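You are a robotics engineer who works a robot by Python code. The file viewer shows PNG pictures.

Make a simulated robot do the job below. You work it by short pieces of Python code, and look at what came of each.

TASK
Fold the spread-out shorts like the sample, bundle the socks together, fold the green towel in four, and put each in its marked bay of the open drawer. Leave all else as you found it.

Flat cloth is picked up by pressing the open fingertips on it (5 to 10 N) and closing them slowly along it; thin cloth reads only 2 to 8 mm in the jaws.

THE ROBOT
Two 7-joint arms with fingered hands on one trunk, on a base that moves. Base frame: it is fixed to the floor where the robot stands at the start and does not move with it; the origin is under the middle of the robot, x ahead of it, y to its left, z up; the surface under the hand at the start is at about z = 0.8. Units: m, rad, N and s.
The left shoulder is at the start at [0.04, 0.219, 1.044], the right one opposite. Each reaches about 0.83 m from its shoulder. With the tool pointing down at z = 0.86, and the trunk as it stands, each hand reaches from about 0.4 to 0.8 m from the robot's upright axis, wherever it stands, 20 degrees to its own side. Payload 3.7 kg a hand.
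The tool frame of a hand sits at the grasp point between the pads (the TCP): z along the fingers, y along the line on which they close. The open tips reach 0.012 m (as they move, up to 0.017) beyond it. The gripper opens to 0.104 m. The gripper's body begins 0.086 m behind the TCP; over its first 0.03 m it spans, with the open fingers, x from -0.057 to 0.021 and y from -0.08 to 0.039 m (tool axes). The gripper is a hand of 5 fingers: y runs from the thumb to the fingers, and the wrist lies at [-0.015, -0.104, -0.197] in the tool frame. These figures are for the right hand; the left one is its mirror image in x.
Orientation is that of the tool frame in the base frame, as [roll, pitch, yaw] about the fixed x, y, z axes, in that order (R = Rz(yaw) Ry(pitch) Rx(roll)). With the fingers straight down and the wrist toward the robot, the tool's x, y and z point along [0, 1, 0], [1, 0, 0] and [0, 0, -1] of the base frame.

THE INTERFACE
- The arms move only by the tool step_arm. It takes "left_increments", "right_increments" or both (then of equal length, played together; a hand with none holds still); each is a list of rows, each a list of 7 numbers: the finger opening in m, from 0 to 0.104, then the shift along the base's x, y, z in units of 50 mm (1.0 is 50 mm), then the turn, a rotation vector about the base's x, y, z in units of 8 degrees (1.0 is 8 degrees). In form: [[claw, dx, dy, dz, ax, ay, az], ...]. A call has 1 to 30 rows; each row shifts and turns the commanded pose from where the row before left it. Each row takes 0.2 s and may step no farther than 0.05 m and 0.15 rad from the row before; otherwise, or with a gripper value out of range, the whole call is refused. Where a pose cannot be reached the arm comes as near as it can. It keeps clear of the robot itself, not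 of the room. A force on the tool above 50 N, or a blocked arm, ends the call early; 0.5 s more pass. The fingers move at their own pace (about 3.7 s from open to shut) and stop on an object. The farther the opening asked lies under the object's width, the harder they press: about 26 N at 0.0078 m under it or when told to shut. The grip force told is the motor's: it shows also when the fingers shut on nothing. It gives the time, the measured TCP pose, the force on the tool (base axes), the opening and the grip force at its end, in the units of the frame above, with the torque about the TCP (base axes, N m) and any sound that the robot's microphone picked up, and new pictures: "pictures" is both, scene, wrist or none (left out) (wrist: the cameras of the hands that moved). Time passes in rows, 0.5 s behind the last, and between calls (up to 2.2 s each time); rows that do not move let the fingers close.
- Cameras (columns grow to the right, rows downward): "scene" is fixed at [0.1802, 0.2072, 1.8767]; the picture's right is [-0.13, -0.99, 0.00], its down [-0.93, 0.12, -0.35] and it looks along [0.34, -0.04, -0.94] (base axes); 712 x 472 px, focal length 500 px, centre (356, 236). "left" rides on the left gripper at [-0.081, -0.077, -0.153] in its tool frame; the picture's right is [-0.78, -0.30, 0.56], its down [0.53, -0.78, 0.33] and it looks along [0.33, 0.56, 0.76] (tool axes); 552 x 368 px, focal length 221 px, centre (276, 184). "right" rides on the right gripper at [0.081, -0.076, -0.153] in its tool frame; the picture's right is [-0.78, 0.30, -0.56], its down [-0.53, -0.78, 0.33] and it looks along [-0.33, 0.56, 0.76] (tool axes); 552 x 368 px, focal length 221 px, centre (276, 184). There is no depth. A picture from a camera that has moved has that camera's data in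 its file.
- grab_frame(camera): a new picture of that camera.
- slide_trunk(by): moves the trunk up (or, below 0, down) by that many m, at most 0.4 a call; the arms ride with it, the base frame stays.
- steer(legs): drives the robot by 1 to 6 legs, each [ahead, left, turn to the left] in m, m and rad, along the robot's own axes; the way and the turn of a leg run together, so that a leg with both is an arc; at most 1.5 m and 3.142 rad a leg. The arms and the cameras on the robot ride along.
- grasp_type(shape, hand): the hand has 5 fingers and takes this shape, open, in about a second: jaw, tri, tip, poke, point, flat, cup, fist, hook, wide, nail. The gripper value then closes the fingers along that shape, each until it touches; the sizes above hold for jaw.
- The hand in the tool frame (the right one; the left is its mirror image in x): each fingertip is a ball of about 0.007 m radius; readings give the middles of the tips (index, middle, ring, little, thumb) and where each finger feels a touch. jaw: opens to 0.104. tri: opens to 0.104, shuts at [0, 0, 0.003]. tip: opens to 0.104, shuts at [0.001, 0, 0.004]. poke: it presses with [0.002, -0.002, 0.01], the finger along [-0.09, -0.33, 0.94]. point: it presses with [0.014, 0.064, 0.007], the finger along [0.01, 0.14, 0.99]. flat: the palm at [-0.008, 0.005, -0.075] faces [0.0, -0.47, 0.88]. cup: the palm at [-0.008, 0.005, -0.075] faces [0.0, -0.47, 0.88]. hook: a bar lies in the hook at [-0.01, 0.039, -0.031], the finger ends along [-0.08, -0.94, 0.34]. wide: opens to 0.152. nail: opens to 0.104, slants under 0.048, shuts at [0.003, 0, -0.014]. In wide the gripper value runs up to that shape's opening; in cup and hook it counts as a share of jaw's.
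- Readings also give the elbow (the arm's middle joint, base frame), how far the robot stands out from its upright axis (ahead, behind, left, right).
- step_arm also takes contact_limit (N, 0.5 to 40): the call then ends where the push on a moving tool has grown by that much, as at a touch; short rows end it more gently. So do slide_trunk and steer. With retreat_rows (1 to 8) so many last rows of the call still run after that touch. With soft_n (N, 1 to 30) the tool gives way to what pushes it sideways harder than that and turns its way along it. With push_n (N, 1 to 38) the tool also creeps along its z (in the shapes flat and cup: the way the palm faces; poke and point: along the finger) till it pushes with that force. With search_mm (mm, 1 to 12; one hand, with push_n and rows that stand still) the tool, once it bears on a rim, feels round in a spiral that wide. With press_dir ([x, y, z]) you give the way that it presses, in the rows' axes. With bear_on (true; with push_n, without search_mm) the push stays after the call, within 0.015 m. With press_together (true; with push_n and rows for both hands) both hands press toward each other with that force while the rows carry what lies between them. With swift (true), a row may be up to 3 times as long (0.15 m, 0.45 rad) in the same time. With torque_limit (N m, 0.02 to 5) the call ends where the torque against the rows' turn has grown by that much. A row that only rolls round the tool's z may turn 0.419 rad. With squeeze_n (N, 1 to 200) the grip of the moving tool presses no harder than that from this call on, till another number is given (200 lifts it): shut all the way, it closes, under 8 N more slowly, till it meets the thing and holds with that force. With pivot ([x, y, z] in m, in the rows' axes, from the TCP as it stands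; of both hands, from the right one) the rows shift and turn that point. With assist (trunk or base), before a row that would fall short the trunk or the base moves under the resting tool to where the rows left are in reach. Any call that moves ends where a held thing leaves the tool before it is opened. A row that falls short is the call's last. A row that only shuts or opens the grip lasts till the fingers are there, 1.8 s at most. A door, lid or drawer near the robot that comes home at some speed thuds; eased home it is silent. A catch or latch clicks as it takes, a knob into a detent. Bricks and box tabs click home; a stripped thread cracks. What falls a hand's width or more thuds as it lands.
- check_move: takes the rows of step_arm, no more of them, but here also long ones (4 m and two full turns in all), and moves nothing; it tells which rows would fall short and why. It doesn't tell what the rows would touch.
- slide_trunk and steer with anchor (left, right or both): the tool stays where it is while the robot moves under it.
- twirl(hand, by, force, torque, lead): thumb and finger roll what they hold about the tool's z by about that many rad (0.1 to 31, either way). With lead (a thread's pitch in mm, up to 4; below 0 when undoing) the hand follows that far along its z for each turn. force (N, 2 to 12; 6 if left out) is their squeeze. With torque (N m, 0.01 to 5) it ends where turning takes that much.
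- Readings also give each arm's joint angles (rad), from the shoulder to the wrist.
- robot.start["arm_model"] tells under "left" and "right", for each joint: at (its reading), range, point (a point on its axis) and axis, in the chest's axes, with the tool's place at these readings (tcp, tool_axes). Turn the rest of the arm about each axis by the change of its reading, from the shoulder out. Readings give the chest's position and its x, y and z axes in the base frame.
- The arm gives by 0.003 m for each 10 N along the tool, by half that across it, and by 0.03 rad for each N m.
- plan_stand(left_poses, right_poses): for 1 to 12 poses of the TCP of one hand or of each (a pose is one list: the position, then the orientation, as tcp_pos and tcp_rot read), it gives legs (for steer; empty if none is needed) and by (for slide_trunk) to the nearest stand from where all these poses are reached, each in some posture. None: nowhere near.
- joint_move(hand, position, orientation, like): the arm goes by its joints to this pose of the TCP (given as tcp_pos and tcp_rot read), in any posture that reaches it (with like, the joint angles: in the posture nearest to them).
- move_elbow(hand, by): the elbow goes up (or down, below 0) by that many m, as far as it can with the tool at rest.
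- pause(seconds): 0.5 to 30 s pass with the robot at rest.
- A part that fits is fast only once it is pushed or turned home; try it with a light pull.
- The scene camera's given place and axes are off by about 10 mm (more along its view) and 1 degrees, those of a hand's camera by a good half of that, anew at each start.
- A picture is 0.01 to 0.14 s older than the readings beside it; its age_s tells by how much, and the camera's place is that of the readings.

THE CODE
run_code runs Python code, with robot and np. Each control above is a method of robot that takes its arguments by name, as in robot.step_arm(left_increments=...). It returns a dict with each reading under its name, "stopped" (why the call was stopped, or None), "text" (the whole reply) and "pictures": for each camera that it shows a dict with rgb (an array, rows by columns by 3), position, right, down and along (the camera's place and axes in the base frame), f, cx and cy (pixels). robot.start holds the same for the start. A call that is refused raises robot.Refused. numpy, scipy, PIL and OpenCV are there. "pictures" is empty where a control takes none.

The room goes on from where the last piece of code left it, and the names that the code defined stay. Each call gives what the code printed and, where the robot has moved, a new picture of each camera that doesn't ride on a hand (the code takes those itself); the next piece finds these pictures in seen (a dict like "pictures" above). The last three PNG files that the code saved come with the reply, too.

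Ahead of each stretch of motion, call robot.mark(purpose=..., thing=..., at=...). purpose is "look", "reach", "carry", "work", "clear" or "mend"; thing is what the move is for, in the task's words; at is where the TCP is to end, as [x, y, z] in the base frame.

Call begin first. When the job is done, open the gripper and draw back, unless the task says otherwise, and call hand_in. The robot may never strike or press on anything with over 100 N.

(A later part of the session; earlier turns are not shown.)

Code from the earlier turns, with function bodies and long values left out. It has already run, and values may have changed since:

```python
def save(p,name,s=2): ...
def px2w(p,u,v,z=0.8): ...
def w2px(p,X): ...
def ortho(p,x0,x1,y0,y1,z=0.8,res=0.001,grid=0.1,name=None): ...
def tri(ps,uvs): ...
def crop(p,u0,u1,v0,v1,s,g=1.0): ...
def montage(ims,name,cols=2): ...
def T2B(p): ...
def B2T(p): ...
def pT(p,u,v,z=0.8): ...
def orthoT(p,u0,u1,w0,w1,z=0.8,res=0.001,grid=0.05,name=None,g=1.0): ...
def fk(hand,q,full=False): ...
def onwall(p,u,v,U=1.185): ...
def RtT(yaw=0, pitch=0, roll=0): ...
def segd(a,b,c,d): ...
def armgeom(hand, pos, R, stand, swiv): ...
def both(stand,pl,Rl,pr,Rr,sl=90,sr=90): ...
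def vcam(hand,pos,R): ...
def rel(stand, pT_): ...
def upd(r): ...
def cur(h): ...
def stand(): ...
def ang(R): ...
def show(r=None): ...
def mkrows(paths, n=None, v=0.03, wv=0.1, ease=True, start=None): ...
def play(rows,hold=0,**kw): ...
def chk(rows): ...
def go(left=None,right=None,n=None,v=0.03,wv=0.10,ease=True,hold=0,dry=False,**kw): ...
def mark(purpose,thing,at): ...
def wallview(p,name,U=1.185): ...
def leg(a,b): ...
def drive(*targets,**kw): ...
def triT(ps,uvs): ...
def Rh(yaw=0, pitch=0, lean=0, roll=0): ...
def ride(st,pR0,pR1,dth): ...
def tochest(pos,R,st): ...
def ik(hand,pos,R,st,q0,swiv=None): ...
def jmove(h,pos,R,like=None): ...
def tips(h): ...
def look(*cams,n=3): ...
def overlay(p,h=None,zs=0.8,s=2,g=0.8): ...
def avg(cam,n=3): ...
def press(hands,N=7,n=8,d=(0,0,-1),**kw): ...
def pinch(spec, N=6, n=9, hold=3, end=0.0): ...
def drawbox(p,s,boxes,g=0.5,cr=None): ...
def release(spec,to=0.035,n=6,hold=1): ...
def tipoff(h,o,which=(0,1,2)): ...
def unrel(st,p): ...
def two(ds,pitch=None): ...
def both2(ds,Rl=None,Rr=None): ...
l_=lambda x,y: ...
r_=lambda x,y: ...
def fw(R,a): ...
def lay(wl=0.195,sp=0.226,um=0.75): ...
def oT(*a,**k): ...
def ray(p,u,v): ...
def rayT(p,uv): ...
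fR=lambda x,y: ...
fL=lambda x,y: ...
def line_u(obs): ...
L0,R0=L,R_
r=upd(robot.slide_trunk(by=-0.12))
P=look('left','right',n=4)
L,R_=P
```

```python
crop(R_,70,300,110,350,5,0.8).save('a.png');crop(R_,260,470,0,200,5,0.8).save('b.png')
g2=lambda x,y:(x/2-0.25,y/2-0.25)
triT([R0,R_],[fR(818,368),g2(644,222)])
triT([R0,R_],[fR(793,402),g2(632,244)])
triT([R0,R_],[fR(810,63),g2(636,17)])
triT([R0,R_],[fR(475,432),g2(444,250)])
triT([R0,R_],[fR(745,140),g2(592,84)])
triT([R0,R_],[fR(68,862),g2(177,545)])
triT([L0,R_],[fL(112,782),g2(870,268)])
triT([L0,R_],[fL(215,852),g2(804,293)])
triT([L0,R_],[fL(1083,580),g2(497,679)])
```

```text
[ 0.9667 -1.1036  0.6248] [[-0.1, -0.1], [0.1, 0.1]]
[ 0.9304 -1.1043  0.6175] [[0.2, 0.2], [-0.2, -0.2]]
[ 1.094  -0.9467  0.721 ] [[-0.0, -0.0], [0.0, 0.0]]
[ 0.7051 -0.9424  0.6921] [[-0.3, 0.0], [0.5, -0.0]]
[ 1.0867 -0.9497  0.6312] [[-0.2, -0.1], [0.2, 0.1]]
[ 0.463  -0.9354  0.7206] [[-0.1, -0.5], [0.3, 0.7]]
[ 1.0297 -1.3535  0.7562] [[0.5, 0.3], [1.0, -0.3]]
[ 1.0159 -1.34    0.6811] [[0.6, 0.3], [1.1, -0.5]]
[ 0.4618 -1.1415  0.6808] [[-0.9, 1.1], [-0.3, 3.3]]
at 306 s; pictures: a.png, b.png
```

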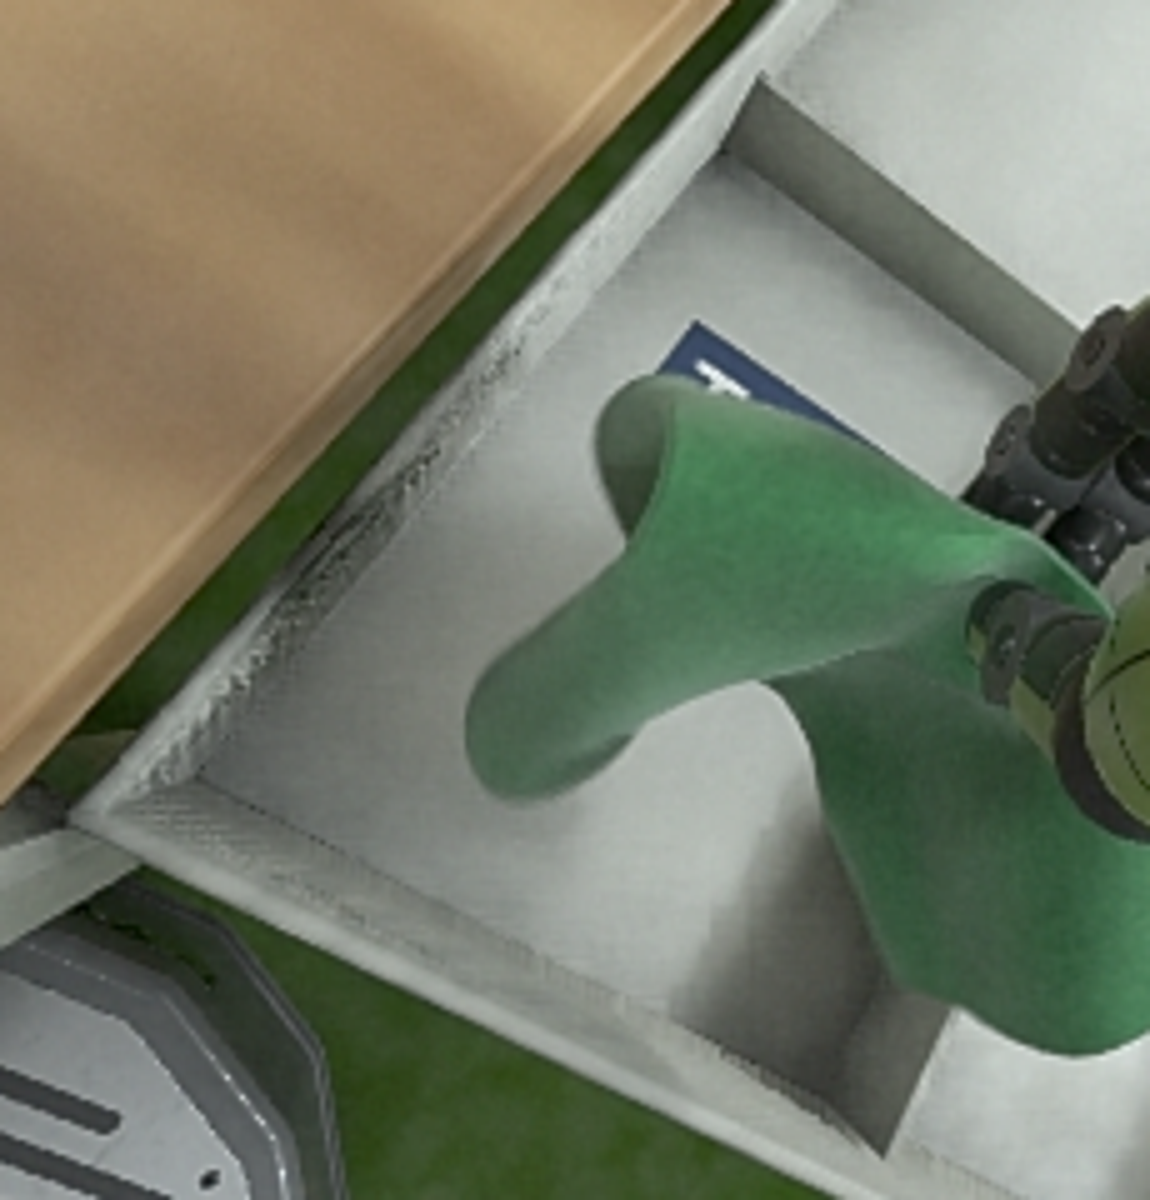

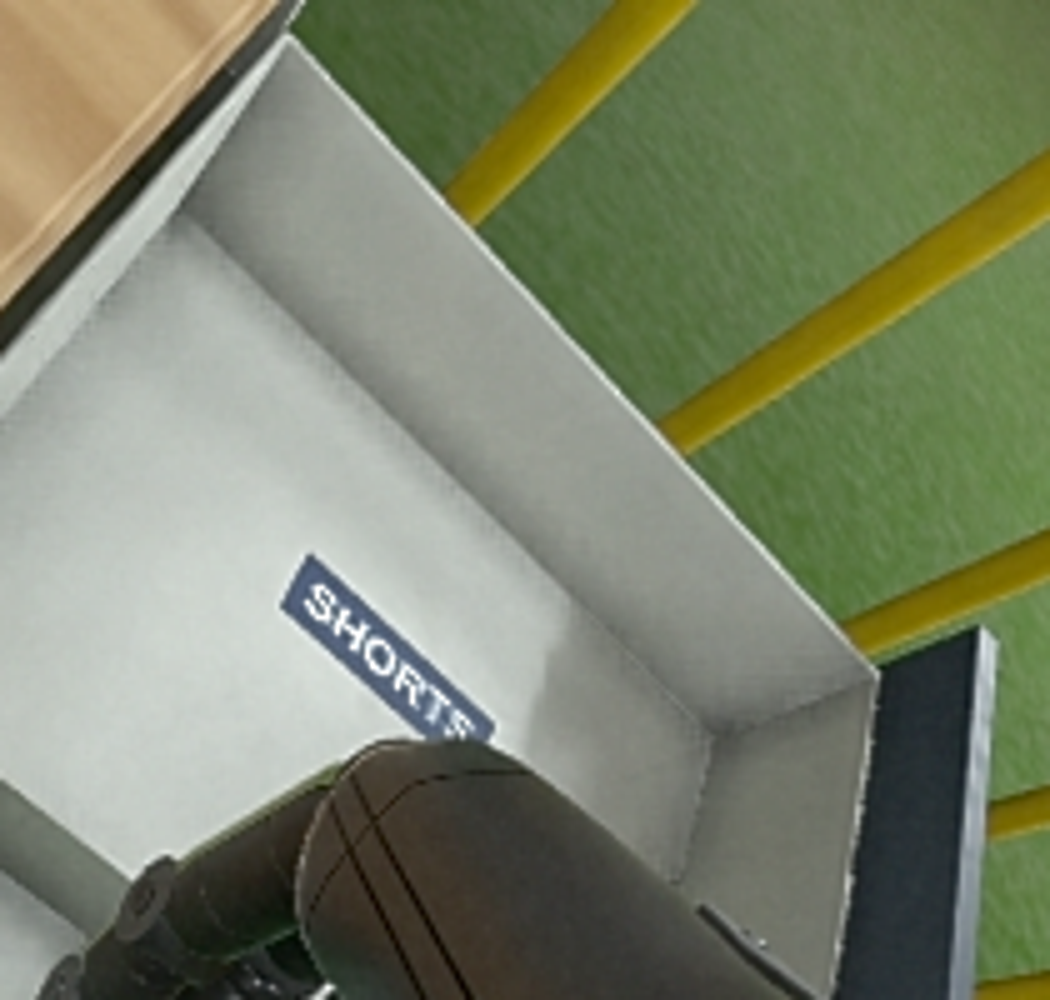

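```python
fa=lambda x,y:(70+x/5-0.4,110+y/5-0.4);fb=lambda x,y:(260+x/5-0.4,y/5-0.4)
for z in (0.62,0.635,0.65):
    print(z,'NL floor',np.round(pT(R_,*fa(200,778),z),3),'div foot',np.round(pT(R_,*fa(722,152),z),3),np.round(pT(R_,*fa(1035,385),z),3),'mid div foot',np.round(pT(R_,*fa(825,1100),z),3),'FL',np.round(pT(R_,*fb(182,212),z),3),'FR',np.round(pT(R_,*fb(712,735),z),3))
for z in (0.68,0.69,0.72,0.73):
    print(z,'NL rim in',np.round(pT(R_,*fa(100,815),z),3),'div top',np.round(pT(R_,*fa(762,75),z),3),'mid div top',np.round(pT(R_,*fa(885,1155),z),3),'FL',np.round(pT(R_,*fb(288,40),z),3),'FR',np.round(pT(R_,*fb(875,675),z),3))
def camT(h,p,R): return np.array(p)+R@np.array([0.081 if h=='right' else -0.081,-0.076,-0.153])
b=[((0.548,-1.036,0.80),Rh(3,-14,3),0),((0.548,-1.036,0.775),Rh(3,-16,3),0),((0.585,-1.036,0.752),Rh(3,-19,3),0),((0.635,-1.036,0.715),Rh(2,-23,4),0),((0.662,-1.036,0.685),Rh(2,-26,5),0)]
for x in b: print(np.round(camT('right',x[0],x[1]),3))
rows=go(right=b,v=0.018,dry=True)
```

```text
0.62 NL floor [ 0.465 -0.937  0.62 ] div foot [ 0.713 -0.942  0.62 ] [ 0.713 -1.093  0.62 ] mid div foot [ 0.461 -1.143  0.62 ] FL [ 1.104 -0.949  0.62 ] FR [ 1.106 -1.407  0.62 ]
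0.635 NL floor [ 0.467 -0.939  0.635] div foot [ 0.705 -0.943  0.635] [ 0.704 -1.088  0.635] mid div foot [ 0.463 -1.136  0.635] FL [ 1.081 -0.95   0.635] FR [ 1.082 -1.39   0.635]
0.65 NL floor [ 0.468 -0.94   0.65 ] div foot [ 0.697 -0.944  0.65 ] [ 0.696 -1.084  0.65 ] mid div foot [ 0.465 -1.13   0.65 ] FL [ 1.057 -0.951  0.65 ] FR [ 1.059 -1.373  0.65 ]
0.68 NL rim in [ 0.458 -0.931  0.68 ] div top [ 0.713 -0.941  0.68 ] mid div top [ 0.463 -1.139  0.68 ] FL [ 1.179 -0.941  0.68 ] FR [ 1.18  -1.467  0.68 ]
0.69 NL rim in [ 0.459 -0.932  0.69 ] div top [ 0.706 -0.942  0.69 ] mid div top [ 0.464 -1.134  0.69 ] FL [ 1.159 -0.942  0.69 ] FR [ 1.16  -1.451  0.69 ]
0.72 NL rim in [ 0.464 -0.936  0.72 ] div top [ 0.687 -0.944  0.72 ] mid div top [ 0.468 -1.118  0.72 ] FL [ 1.096 -0.945  0.72 ] FR [ 1.097 -1.405  0.72 ]
0.73 NL rim in [ 0.465 -0.937  0.73 ] div top [ 0.681 -0.945  0.73 ] mid div top [ 0.47  -1.113  0.73 ] FL [ 1.075 -0.946  0.73 ] FR [ 1.076 -1.39   0.73 ]
[ 0.508 -0.965  0.971]
[ 0.514 -0.965  0.947]
[ 0.56  -0.964  0.925]
[ 0.624 -0.966  0.89 ]
[ 0.661 -0.969  0.862]
14 rows: every row is in reach
right fingertips at the last pose, as now bent (base frame): [[0.885, -0.853, 0.676], [0.889, -0.87, 0.673], [0.889, -0.888, 0.679], [0.899, -0.901, 0.689], [0.876, -0.866, 0.685]]
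at 309 s; pictures: scene
```

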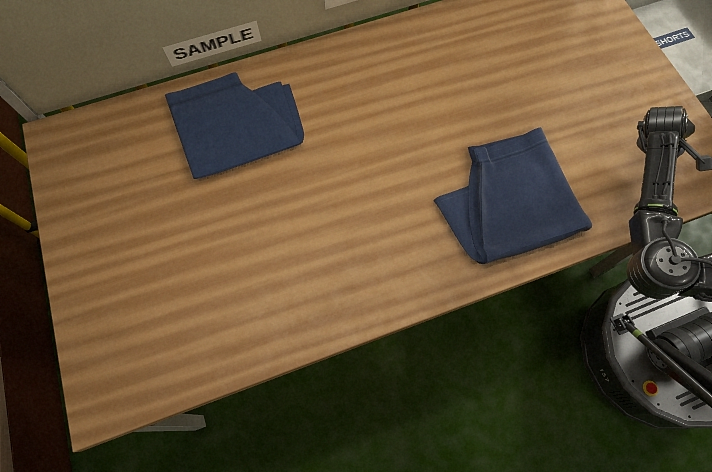

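```python
b=[((0.542,-1.034,0.803),Rh(3,-14,3),0),((0.538,-1.034,0.775),Rh(3,-16,3),0),((0.575,-1.034,0.752),Rh(3,-18,3),0),((0.622,-1.034,0.722),Rh(2,-19,4),0),((0.652,-1.034,0.698),Rh(2,-19,4),0)]
r=go(right=b,v=0.018)
R_=look('right',n=4)[0]
montage([overlay(R_,'right',0.635,g=0.8)],'a.png',1)
orthoT(R_,0.44,0.76,-1.2,-0.9,0.645,0.0004,0.05,'b.png',g=0.8)
print(tips('right'))
```

```text
left [ 0.5274 -0.6903  0.8681] yaw,tilt [-77.3   3.8] open 0.0138 gf 13.9 F [-0.2  0.1  0.2] elbow [ 0.27 -0.41  1.05] q [ 1.27  1.09 -1.3   1.79  1.93 -1.07 -0.81]
right [ 0.6512 -1.0346  0.6969] yaw,tilt [ 2.1 19.5] open 0.0058 gf 26.4 F [-0.2 -0.6  0.1] elbow [ 0.39 -1.25  0.99] q [ 1.19  0.47 -1.5   1.19  1.11 -1.08  0.82]
stand [ 0.078 -0.901  0.622  1.094] t 314.3
  | right joints allow a turn about the tool's z of: [1.222, -1.047]
[[ 0.6625 -1.0277  0.6901]
 [ 0.6627 -1.0441  0.6869]
 [ 0.6579 -1.0626  0.6932]
 [ 0.6642 -1.077   0.7041]
 [ 0.6485 -1.037   0.6974]]
at 315 s; pictures: scene, a.png, b.png
```

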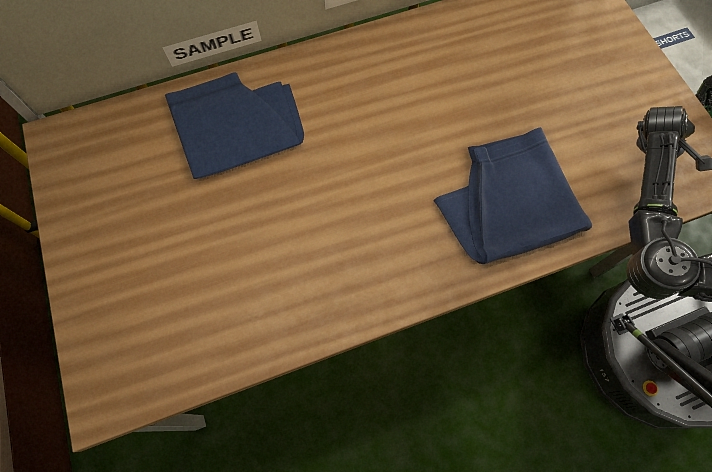

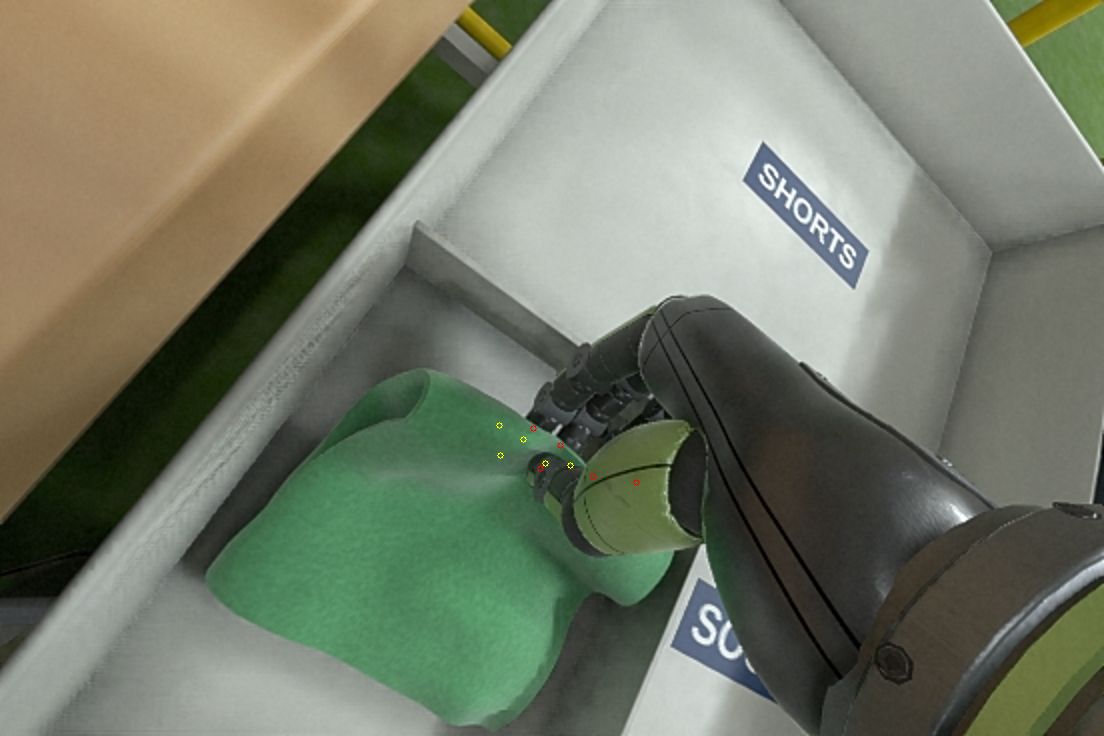

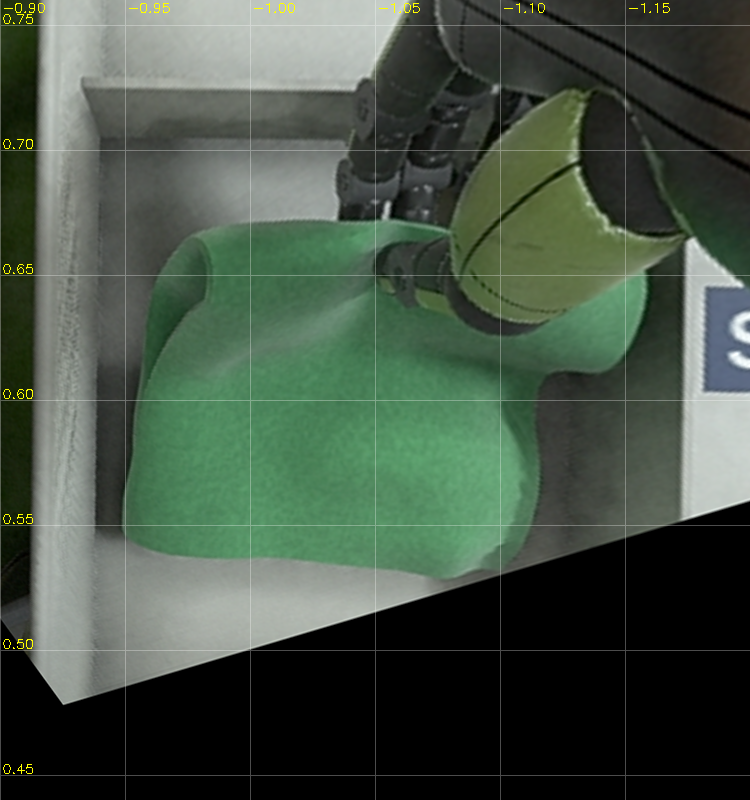

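```python
r=go(right=[((0.654,-1.036,0.682),Rh(2,-14,4),0),((0.652,-1.037,0.666),Rh(2,-9,4),0)],v=0.008,contact_limit=4)
R1=look('right',n=3)[0]
mark('clear','green towel',(0.60,-1.07,0.85))
r=release({'right':(-0.009,0,0.003)},to=0.032,n=5,hold=1)
pr,Rr=cur('right')
r=go(right=[(pr+(0.0,0,0.04),Rr,0.032),(pr+(-0.015,-0.01,0.10),Rh(4,-10,3),0.032),((0.585,-1.085,0.84),Rh(8,-12,2),0.032)],v=0.02)
R_=look('right',n=4)[0]
montage([overlay(R1,'right',0.635,g=0.8),overlay(R_,'right',0.635,g=0.8)],'a.png',1)
orthoT(R_,0.44,0.76,-1.2,-0.9,0.648,0.0004,0.05,'b.png',g=0.8)
```

```text
left [ 0.527  -0.6901  0.8684] yaw,tilt [-77.3   3.8] open 0.0138 gf 13.9 F [-0.4  0.2 -0.1] elbow [ 0.27 -0.41  1.05] q [ 1.28  1.09 -1.3   1.79  1.93 -1.08 -0.81]
right [ 0.6533 -1.0366  0.6665] yaw,tilt [ 2. 10.] open 0.0058 gf 26.4 F [-0.  -0.5  0.9] elbow [ 0.38 -1.26  0.97] q [ 1.13  0.53 -1.56  1.3   0.86 -0.91  1.01]
stand [ 0.078 -0.901  0.622  1.092] t 318.9
  | right joints allow a turn about the tool's z of: [1.396, -1.396]
left [ 0.527  -0.6901  0.8683] yaw,tilt [-77.3   3.8] open 0.0138 gf 14.3 F [-0.4  0.1 -0.2] elbow [ 0.27 -0.41  1.05] q [ 1.28  1.09 -1.3   1.79  1.93 -1.08 -0.81]
right [ 0.6436 -1.0368  0.6694] yaw,tilt [ 2. 10.] open 0.0316 gf 0.1 F [-0.1 -0.2  0.3] elbow [ 0.38 -1.27  0.97] q [ 1.12  0.56 -1.56  1.36  0.84 -0.93  1.04]
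stand [ 0.078 -0.901  0.622  1.092] t 320.9
  | right joints allow a turn about the tool's z of: [1.571, -1.396]
left [ 0.527  -0.6905  0.8684] yaw,tilt [-77.3   3.7] open 0.0138 gf 13.7 F [-0.4  0.2 -0.1] elbow [ 0.27 -0.41  1.05] q [ 1.27  1.09 -1.3   1.78  1.93 -1.08 -0.81]
right [ 0.5852 -1.0856  0.84  ] yaw,tilt [ 7.8 12. ] open 0.0316 gf 0.1 F [ 0.1 -0.1  0.4] elbow [ 0.34 -1.35  1.05] q [ 1.38  0.86 -1.44  1.83  1.13 -1.27  0.9 ]
stand [ 0.078 -0.901  0.736  1.093] t 323.7
  | right joints allow a turn about the tool's z of: [2.618, -2.269]
at 324 s; pictures: scene, a.png, b.png
```

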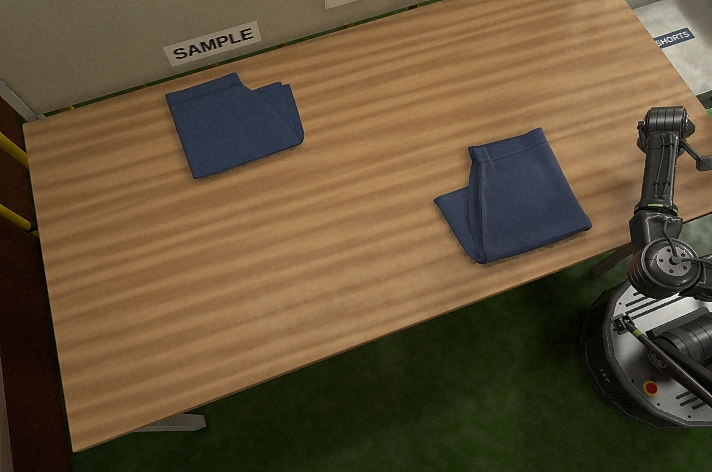

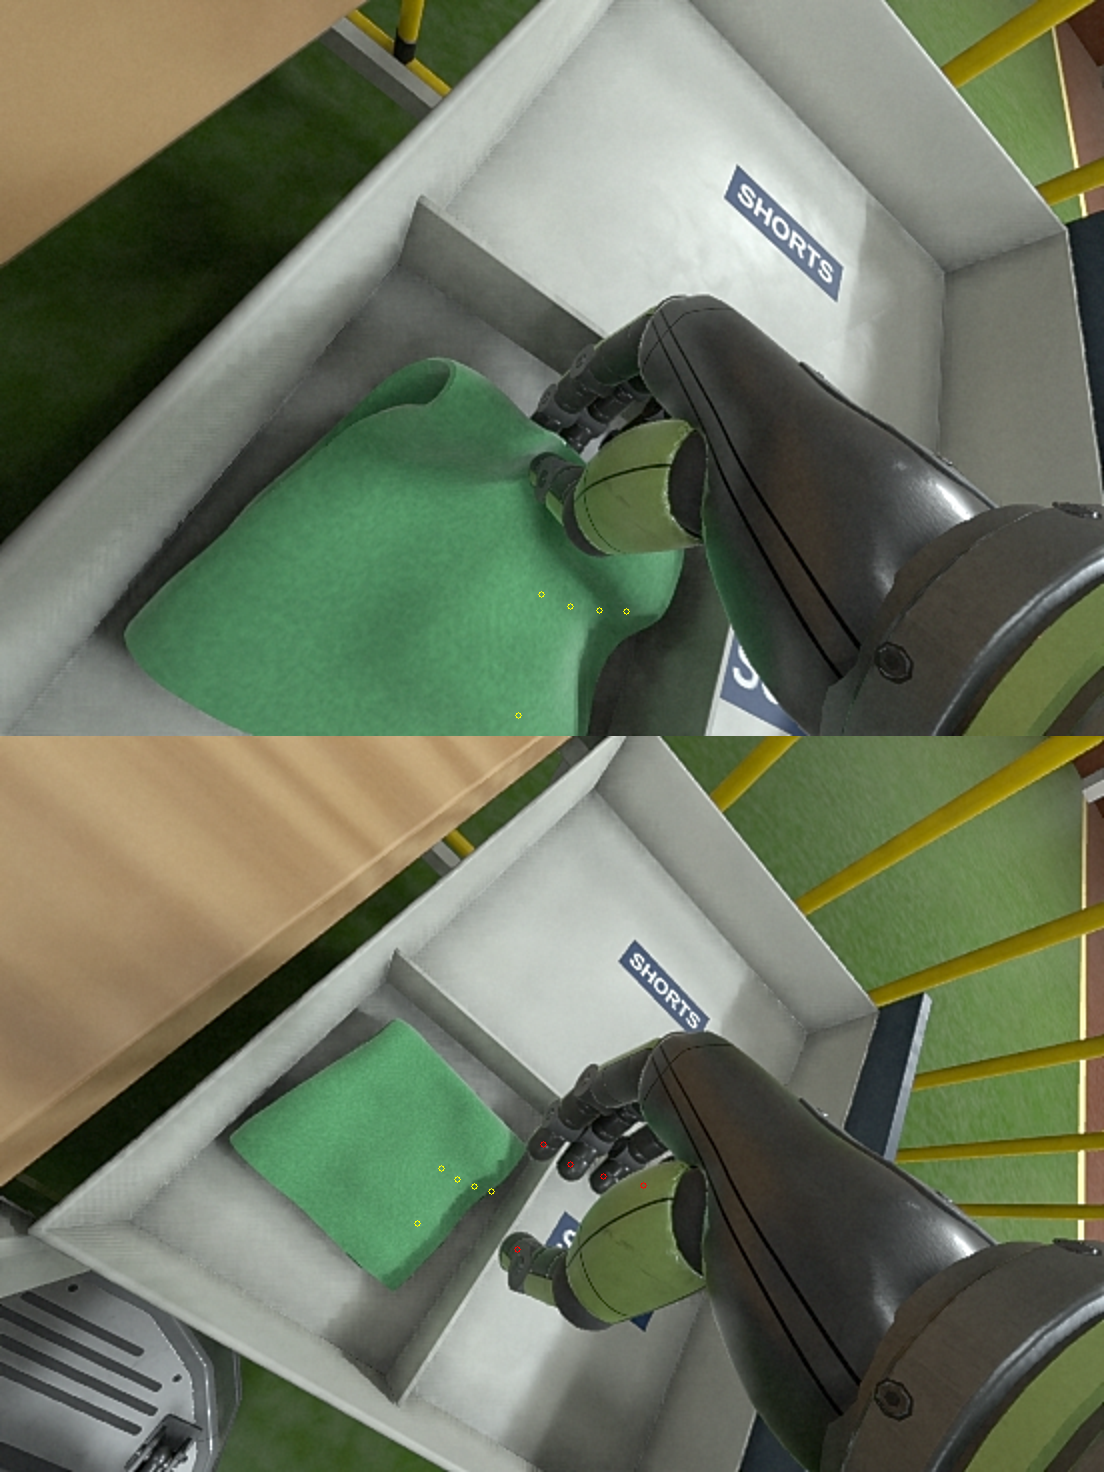

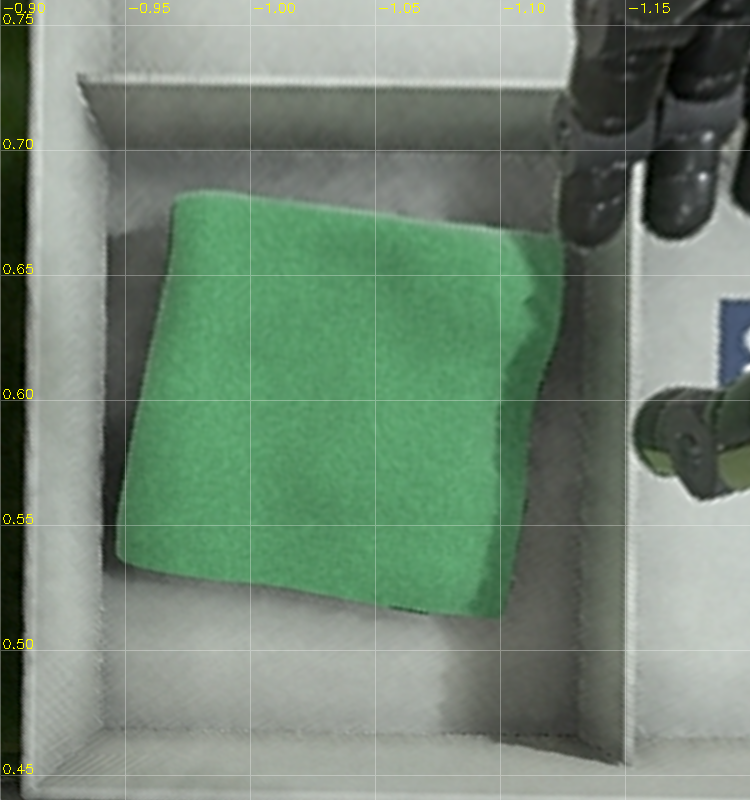

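```python
mark('carry','socks',(0.585,-1.26,0.655))
r=drive((0.11,-1.31,0))
P=look('left','right',n=4);L,R_=P
montage([overlay(L,'left',0.635,g=0.7),overlay(R_,g=0.8)],'a.png',1)
orthoT(L,0.42,0.80,-1.45,-0.9,0.635,0.0005,0.05,'b.png',g=0.8)
```

```text
legs [[ 0.029 -0.409 -0.013]]
left [ 0.5618 -1.1106  0.8683] yaw,tilt [-78.    3.8] open 0.0138 gf 13.8 F [-0.5 -0.1  0. ] elbow [ 0.31 -0.83  1.05] q [ 1.28  1.09 -1.3   1.79  1.93 -1.08 -0.81]
right [ 0.6149 -1.5065  0.8401] yaw,tilt [ 7.  12.1] open 0.0316 gf 0.1 F [-0.1 -0.1  0.4] elbow [ 0.37 -1.77  1.05] q [ 1.38  0.86 -1.44  1.83  1.13 -1.27  0.9 ]
stand [ 0.115 -1.316  0.221  1.093] t 338.7
at 339 s; pictures: scene, a.png, b.png
```

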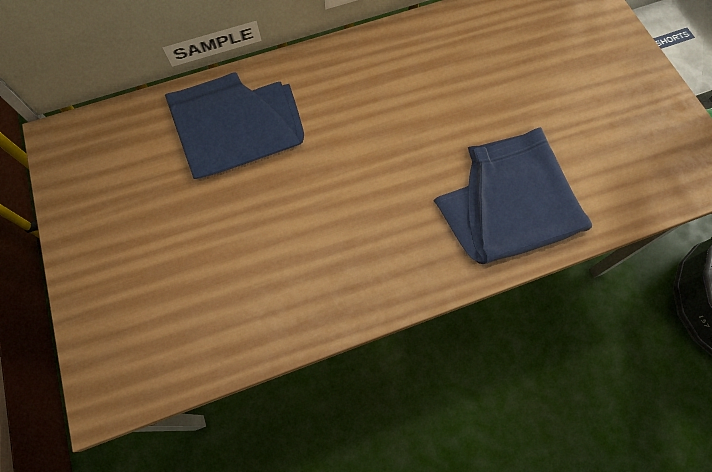

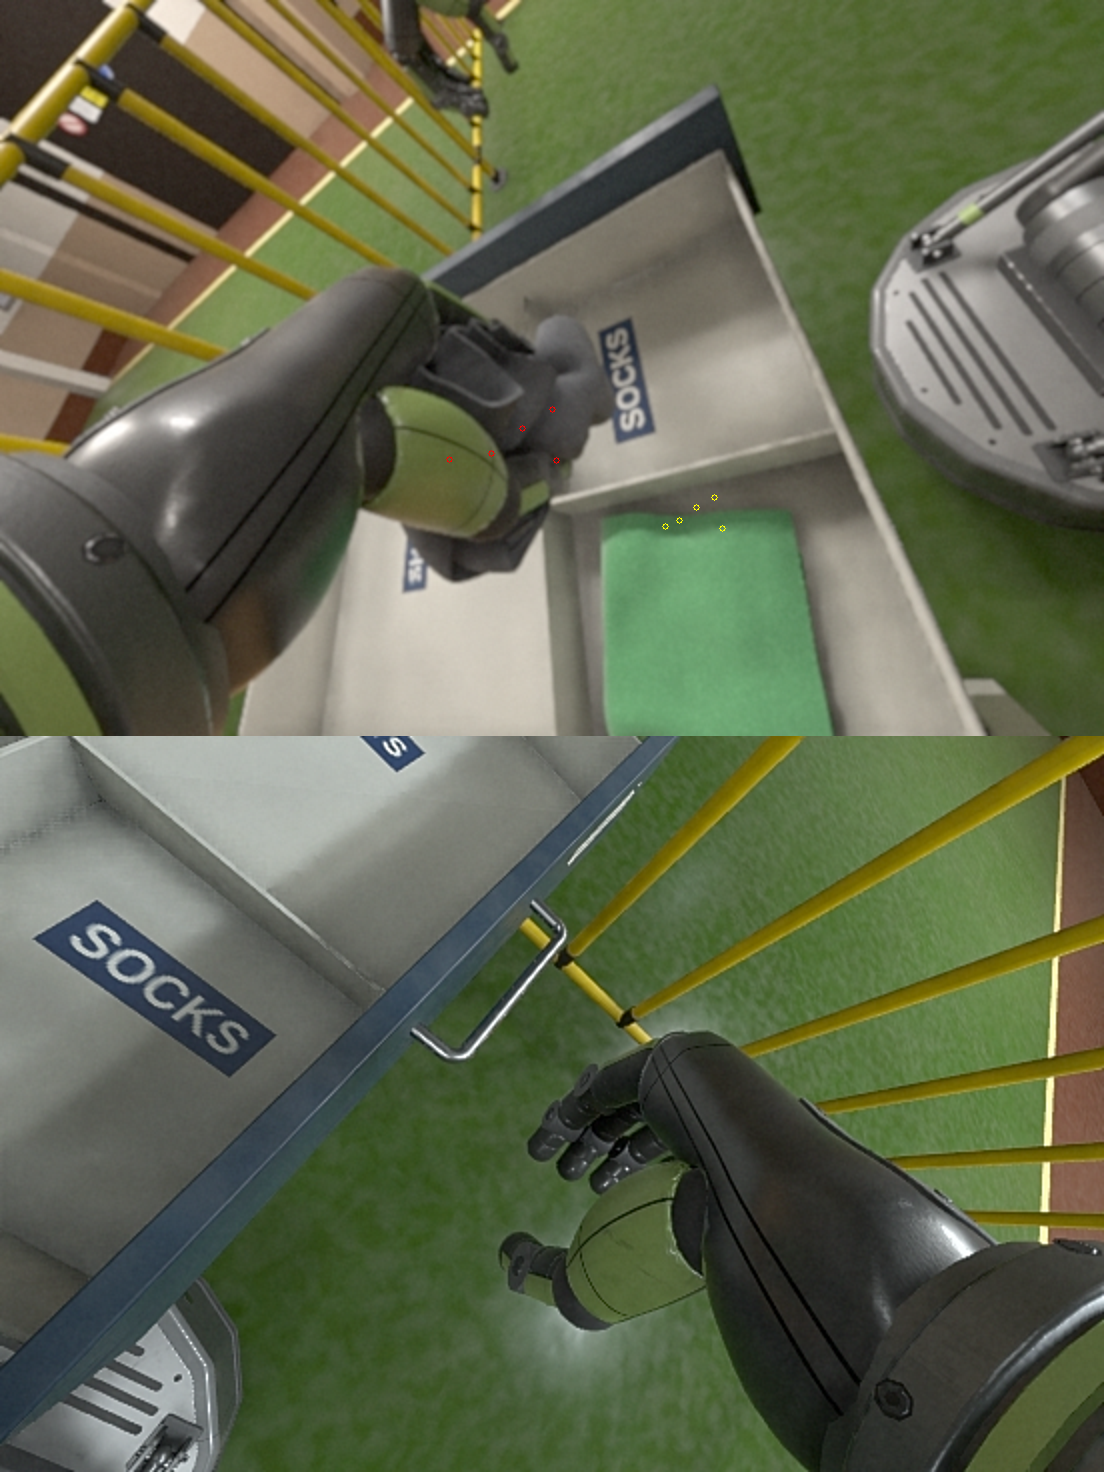

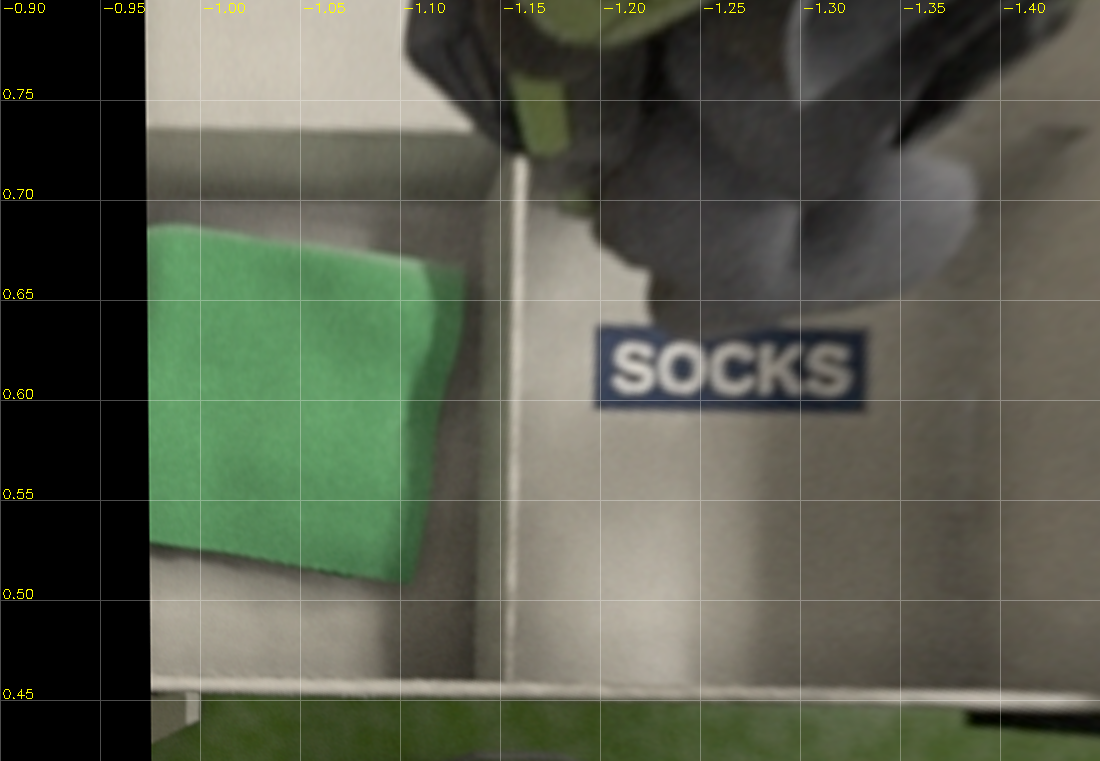

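```python
a=[((0.575,-1.22,0.81),Rh(-85,2,0),0),((0.585,-1.262,0.73),Rh(-88,0,0),0),((0.585,-1.262,0.67),Rh(-88,0,0),0)]
rows=go(left=a,v=0.028,dry=True)
if 'every row' in chk(rows):
    r=play(rows);show(r)
    r=go(left=[((0.585,-1.262,0.648),Rh(-88,0,0),0)],v=0.006,contact_limit=3)
L=look('left')[0]
montage([overlay(L,'left',0.635,g=0.6)],'a.png',1)
print(tips('left'))
```

```text
12 rows: every row is in reach
left fingertips at the last pose, as now bent (base frame): [[0.85, -1.115, 0.666], [0.866, -1.111, 0.667], [0.882, -1.102, 0.669], [0.897, -1.101, 0.682], [0.848, -1.091, 0.668]]
left [ 0.5845 -1.263   0.6701] yaw,tilt [-88.    0.1] open 0.0138 gf 13.9 F [-0.9  0.3  0.4] elbow [ 0.4  -0.96  0.95] q [ 1.04  0.53 -1.48  1.36  1.68 -0.85 -0.94]
right [ 0.6147 -1.5076  0.8398] yaw,tilt [ 7.1 12. ] open 0.0316 gf 0.1 F [-0.3 -0.3  0.4] elbow [ 0.37 -1.77  1.05] q [ 1.38  0.86 -1.44  1.83  1.13 -1.27  0.9 ]
stand [ 0.115 -1.316  0.221  1.093] t 341.5
  | left joints allow a turn about the tool's z of: [2.094, -3.84]
left [ 0.5849 -1.2618  0.6476] yaw,tilt [-88.    0.1] open 0.0138 gf 14.0 F [-0.6  0.1  0.1] elbow [ 0.39 -0.96  0.94] q [ 1.    0.5  -1.47  1.29  1.69 -0.83 -1.  ]
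right [ 0.6148 -1.5075  0.8398] yaw,tilt [ 7.1 12. ] open 0.0316 gf 0.0 F [-0.4 -0.3  0.3] elbow [ 0.37 -1.77  1.05] q [ 1.38  0.86 -1.44  1.83  1.13 -1.27  0.9 ]
stand [ 0.115 -1.316  0.221  1.093] t 343.0
  | left joints allow a turn about the tool's z of: [1.396, -2.967]
[[ 0.5791 -1.2758  0.6436]
 [ 0.5963 -1.2747  0.6446]
 [ 0.6142 -1.2708  0.6466]
 [ 0.6278 -1.2713  0.6598]
 [ 0.5824 -1.2535  0.6468]]
at 343 s; pictures: scene, a.png
```

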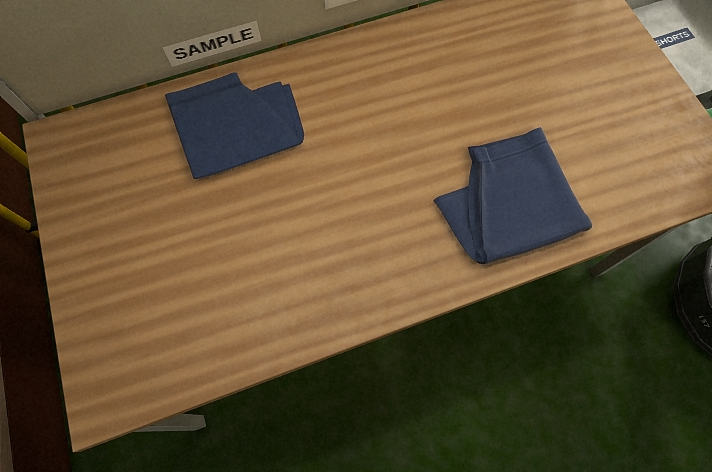

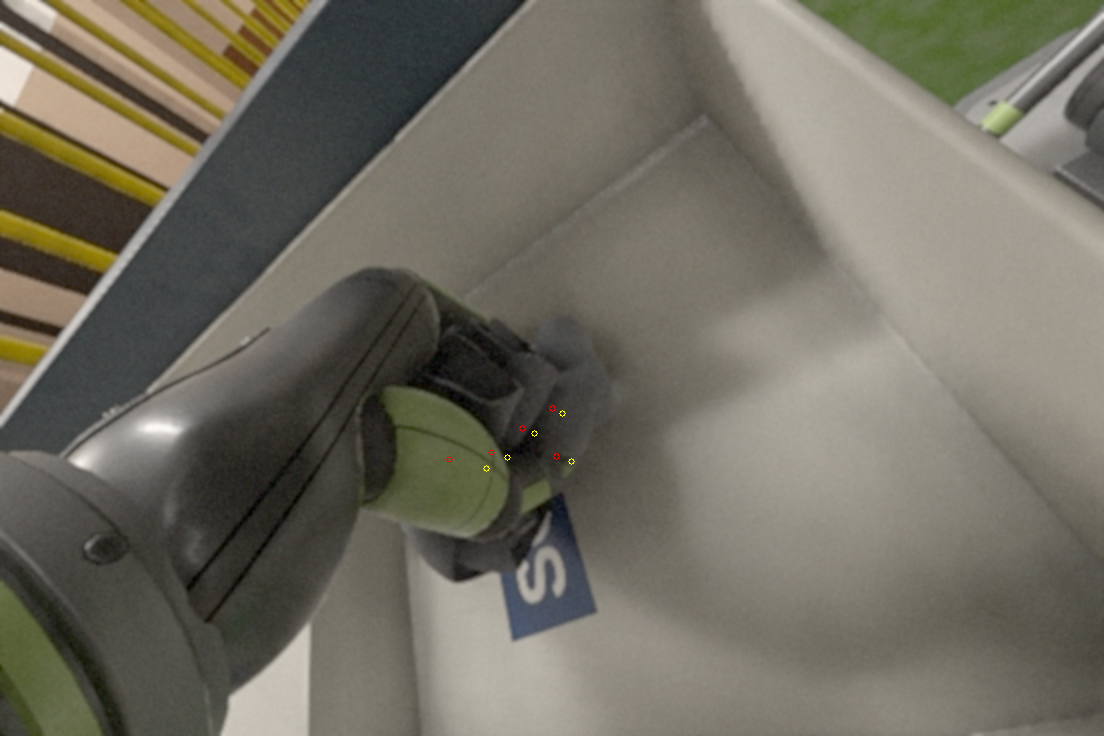

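```python
mark('clear','socks',(0.58,-1.20,0.86))
rows={'left':[[float(x),0,0,0.004/0.05/10,0,0,0] for x in np.linspace(0.02,0.104,10)]}
r=play(rows,hold=1,squeeze_n=200);show(r)
L1=look('left')[0]
pl,Rl=cur('left')
r=go(left=[(pl+(0,0,0.07),Rl,0.104),((0.575,-1.225,0.80),Rh(-80,0,0),0.104)],v=0.022)
L,R_=look('left','right',n=4)
montage([overlay(L1,None,0.635,g=0.55),overlay(L,None,g=0.55)],'a.png',1)
montage([oT(L,0.46,0.72,-1.40,-1.12,0.65,0.0003,0.02,g=0.55),crop(R_,0,180,0,200,4,0.55)],'b.png',2)
```

```text
left [ 0.5853 -1.2619  0.6514] yaw,tilt [-88.    0.1] open 0.1018 gf 0.1 F [-0.5  0.   0.4] elbow [ 0.39 -0.96  0.94] q [ 1.01  0.51 -1.47  1.3   1.69 -0.84 -0.99]
right [ 0.6148 -1.5075  0.8398] yaw,tilt [ 7.1 12. ] open 0.0316 gf 0.2 F [-0.3 -0.4  0.5] elbow [ 0.37 -1.77  1.05] q [ 1.38  0.86 -1.44  1.83  1.13 -1.27  0.9 ]
stand [ 0.115 -1.316  0.221  1.093] t 347.6
  | left joints allow a turn about the tool's z of: [1.396, -4.014]
left [ 0.5746 -1.2246  0.8005] yaw,tilt [-79.8   0.2] open 0.1018 gf 0.2 F [-0.5  0.   0.3] elbow [ 0.38 -0.89  1.02] q [ 1.25  0.77 -1.43  1.72  1.65 -0.94 -0.56]
right [ 0.6149 -1.5073  0.8398] yaw,tilt [ 7.1 12. ] open 0.0316 gf 0.0 F [-0.4 -0.4  0.4] elbow [ 0.37 -1.77  1.05] q [ 1.38  0.86 -1.44  1.83  1.13 -1.27  0.9 ]
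stand [ 0.115 -1.316  0.221  1.093] t 350.2
  | left joints allow a turn about the tool's z of: [2.618, -3.142]
at 350 s; pictures: scene, a.png, b.png
```

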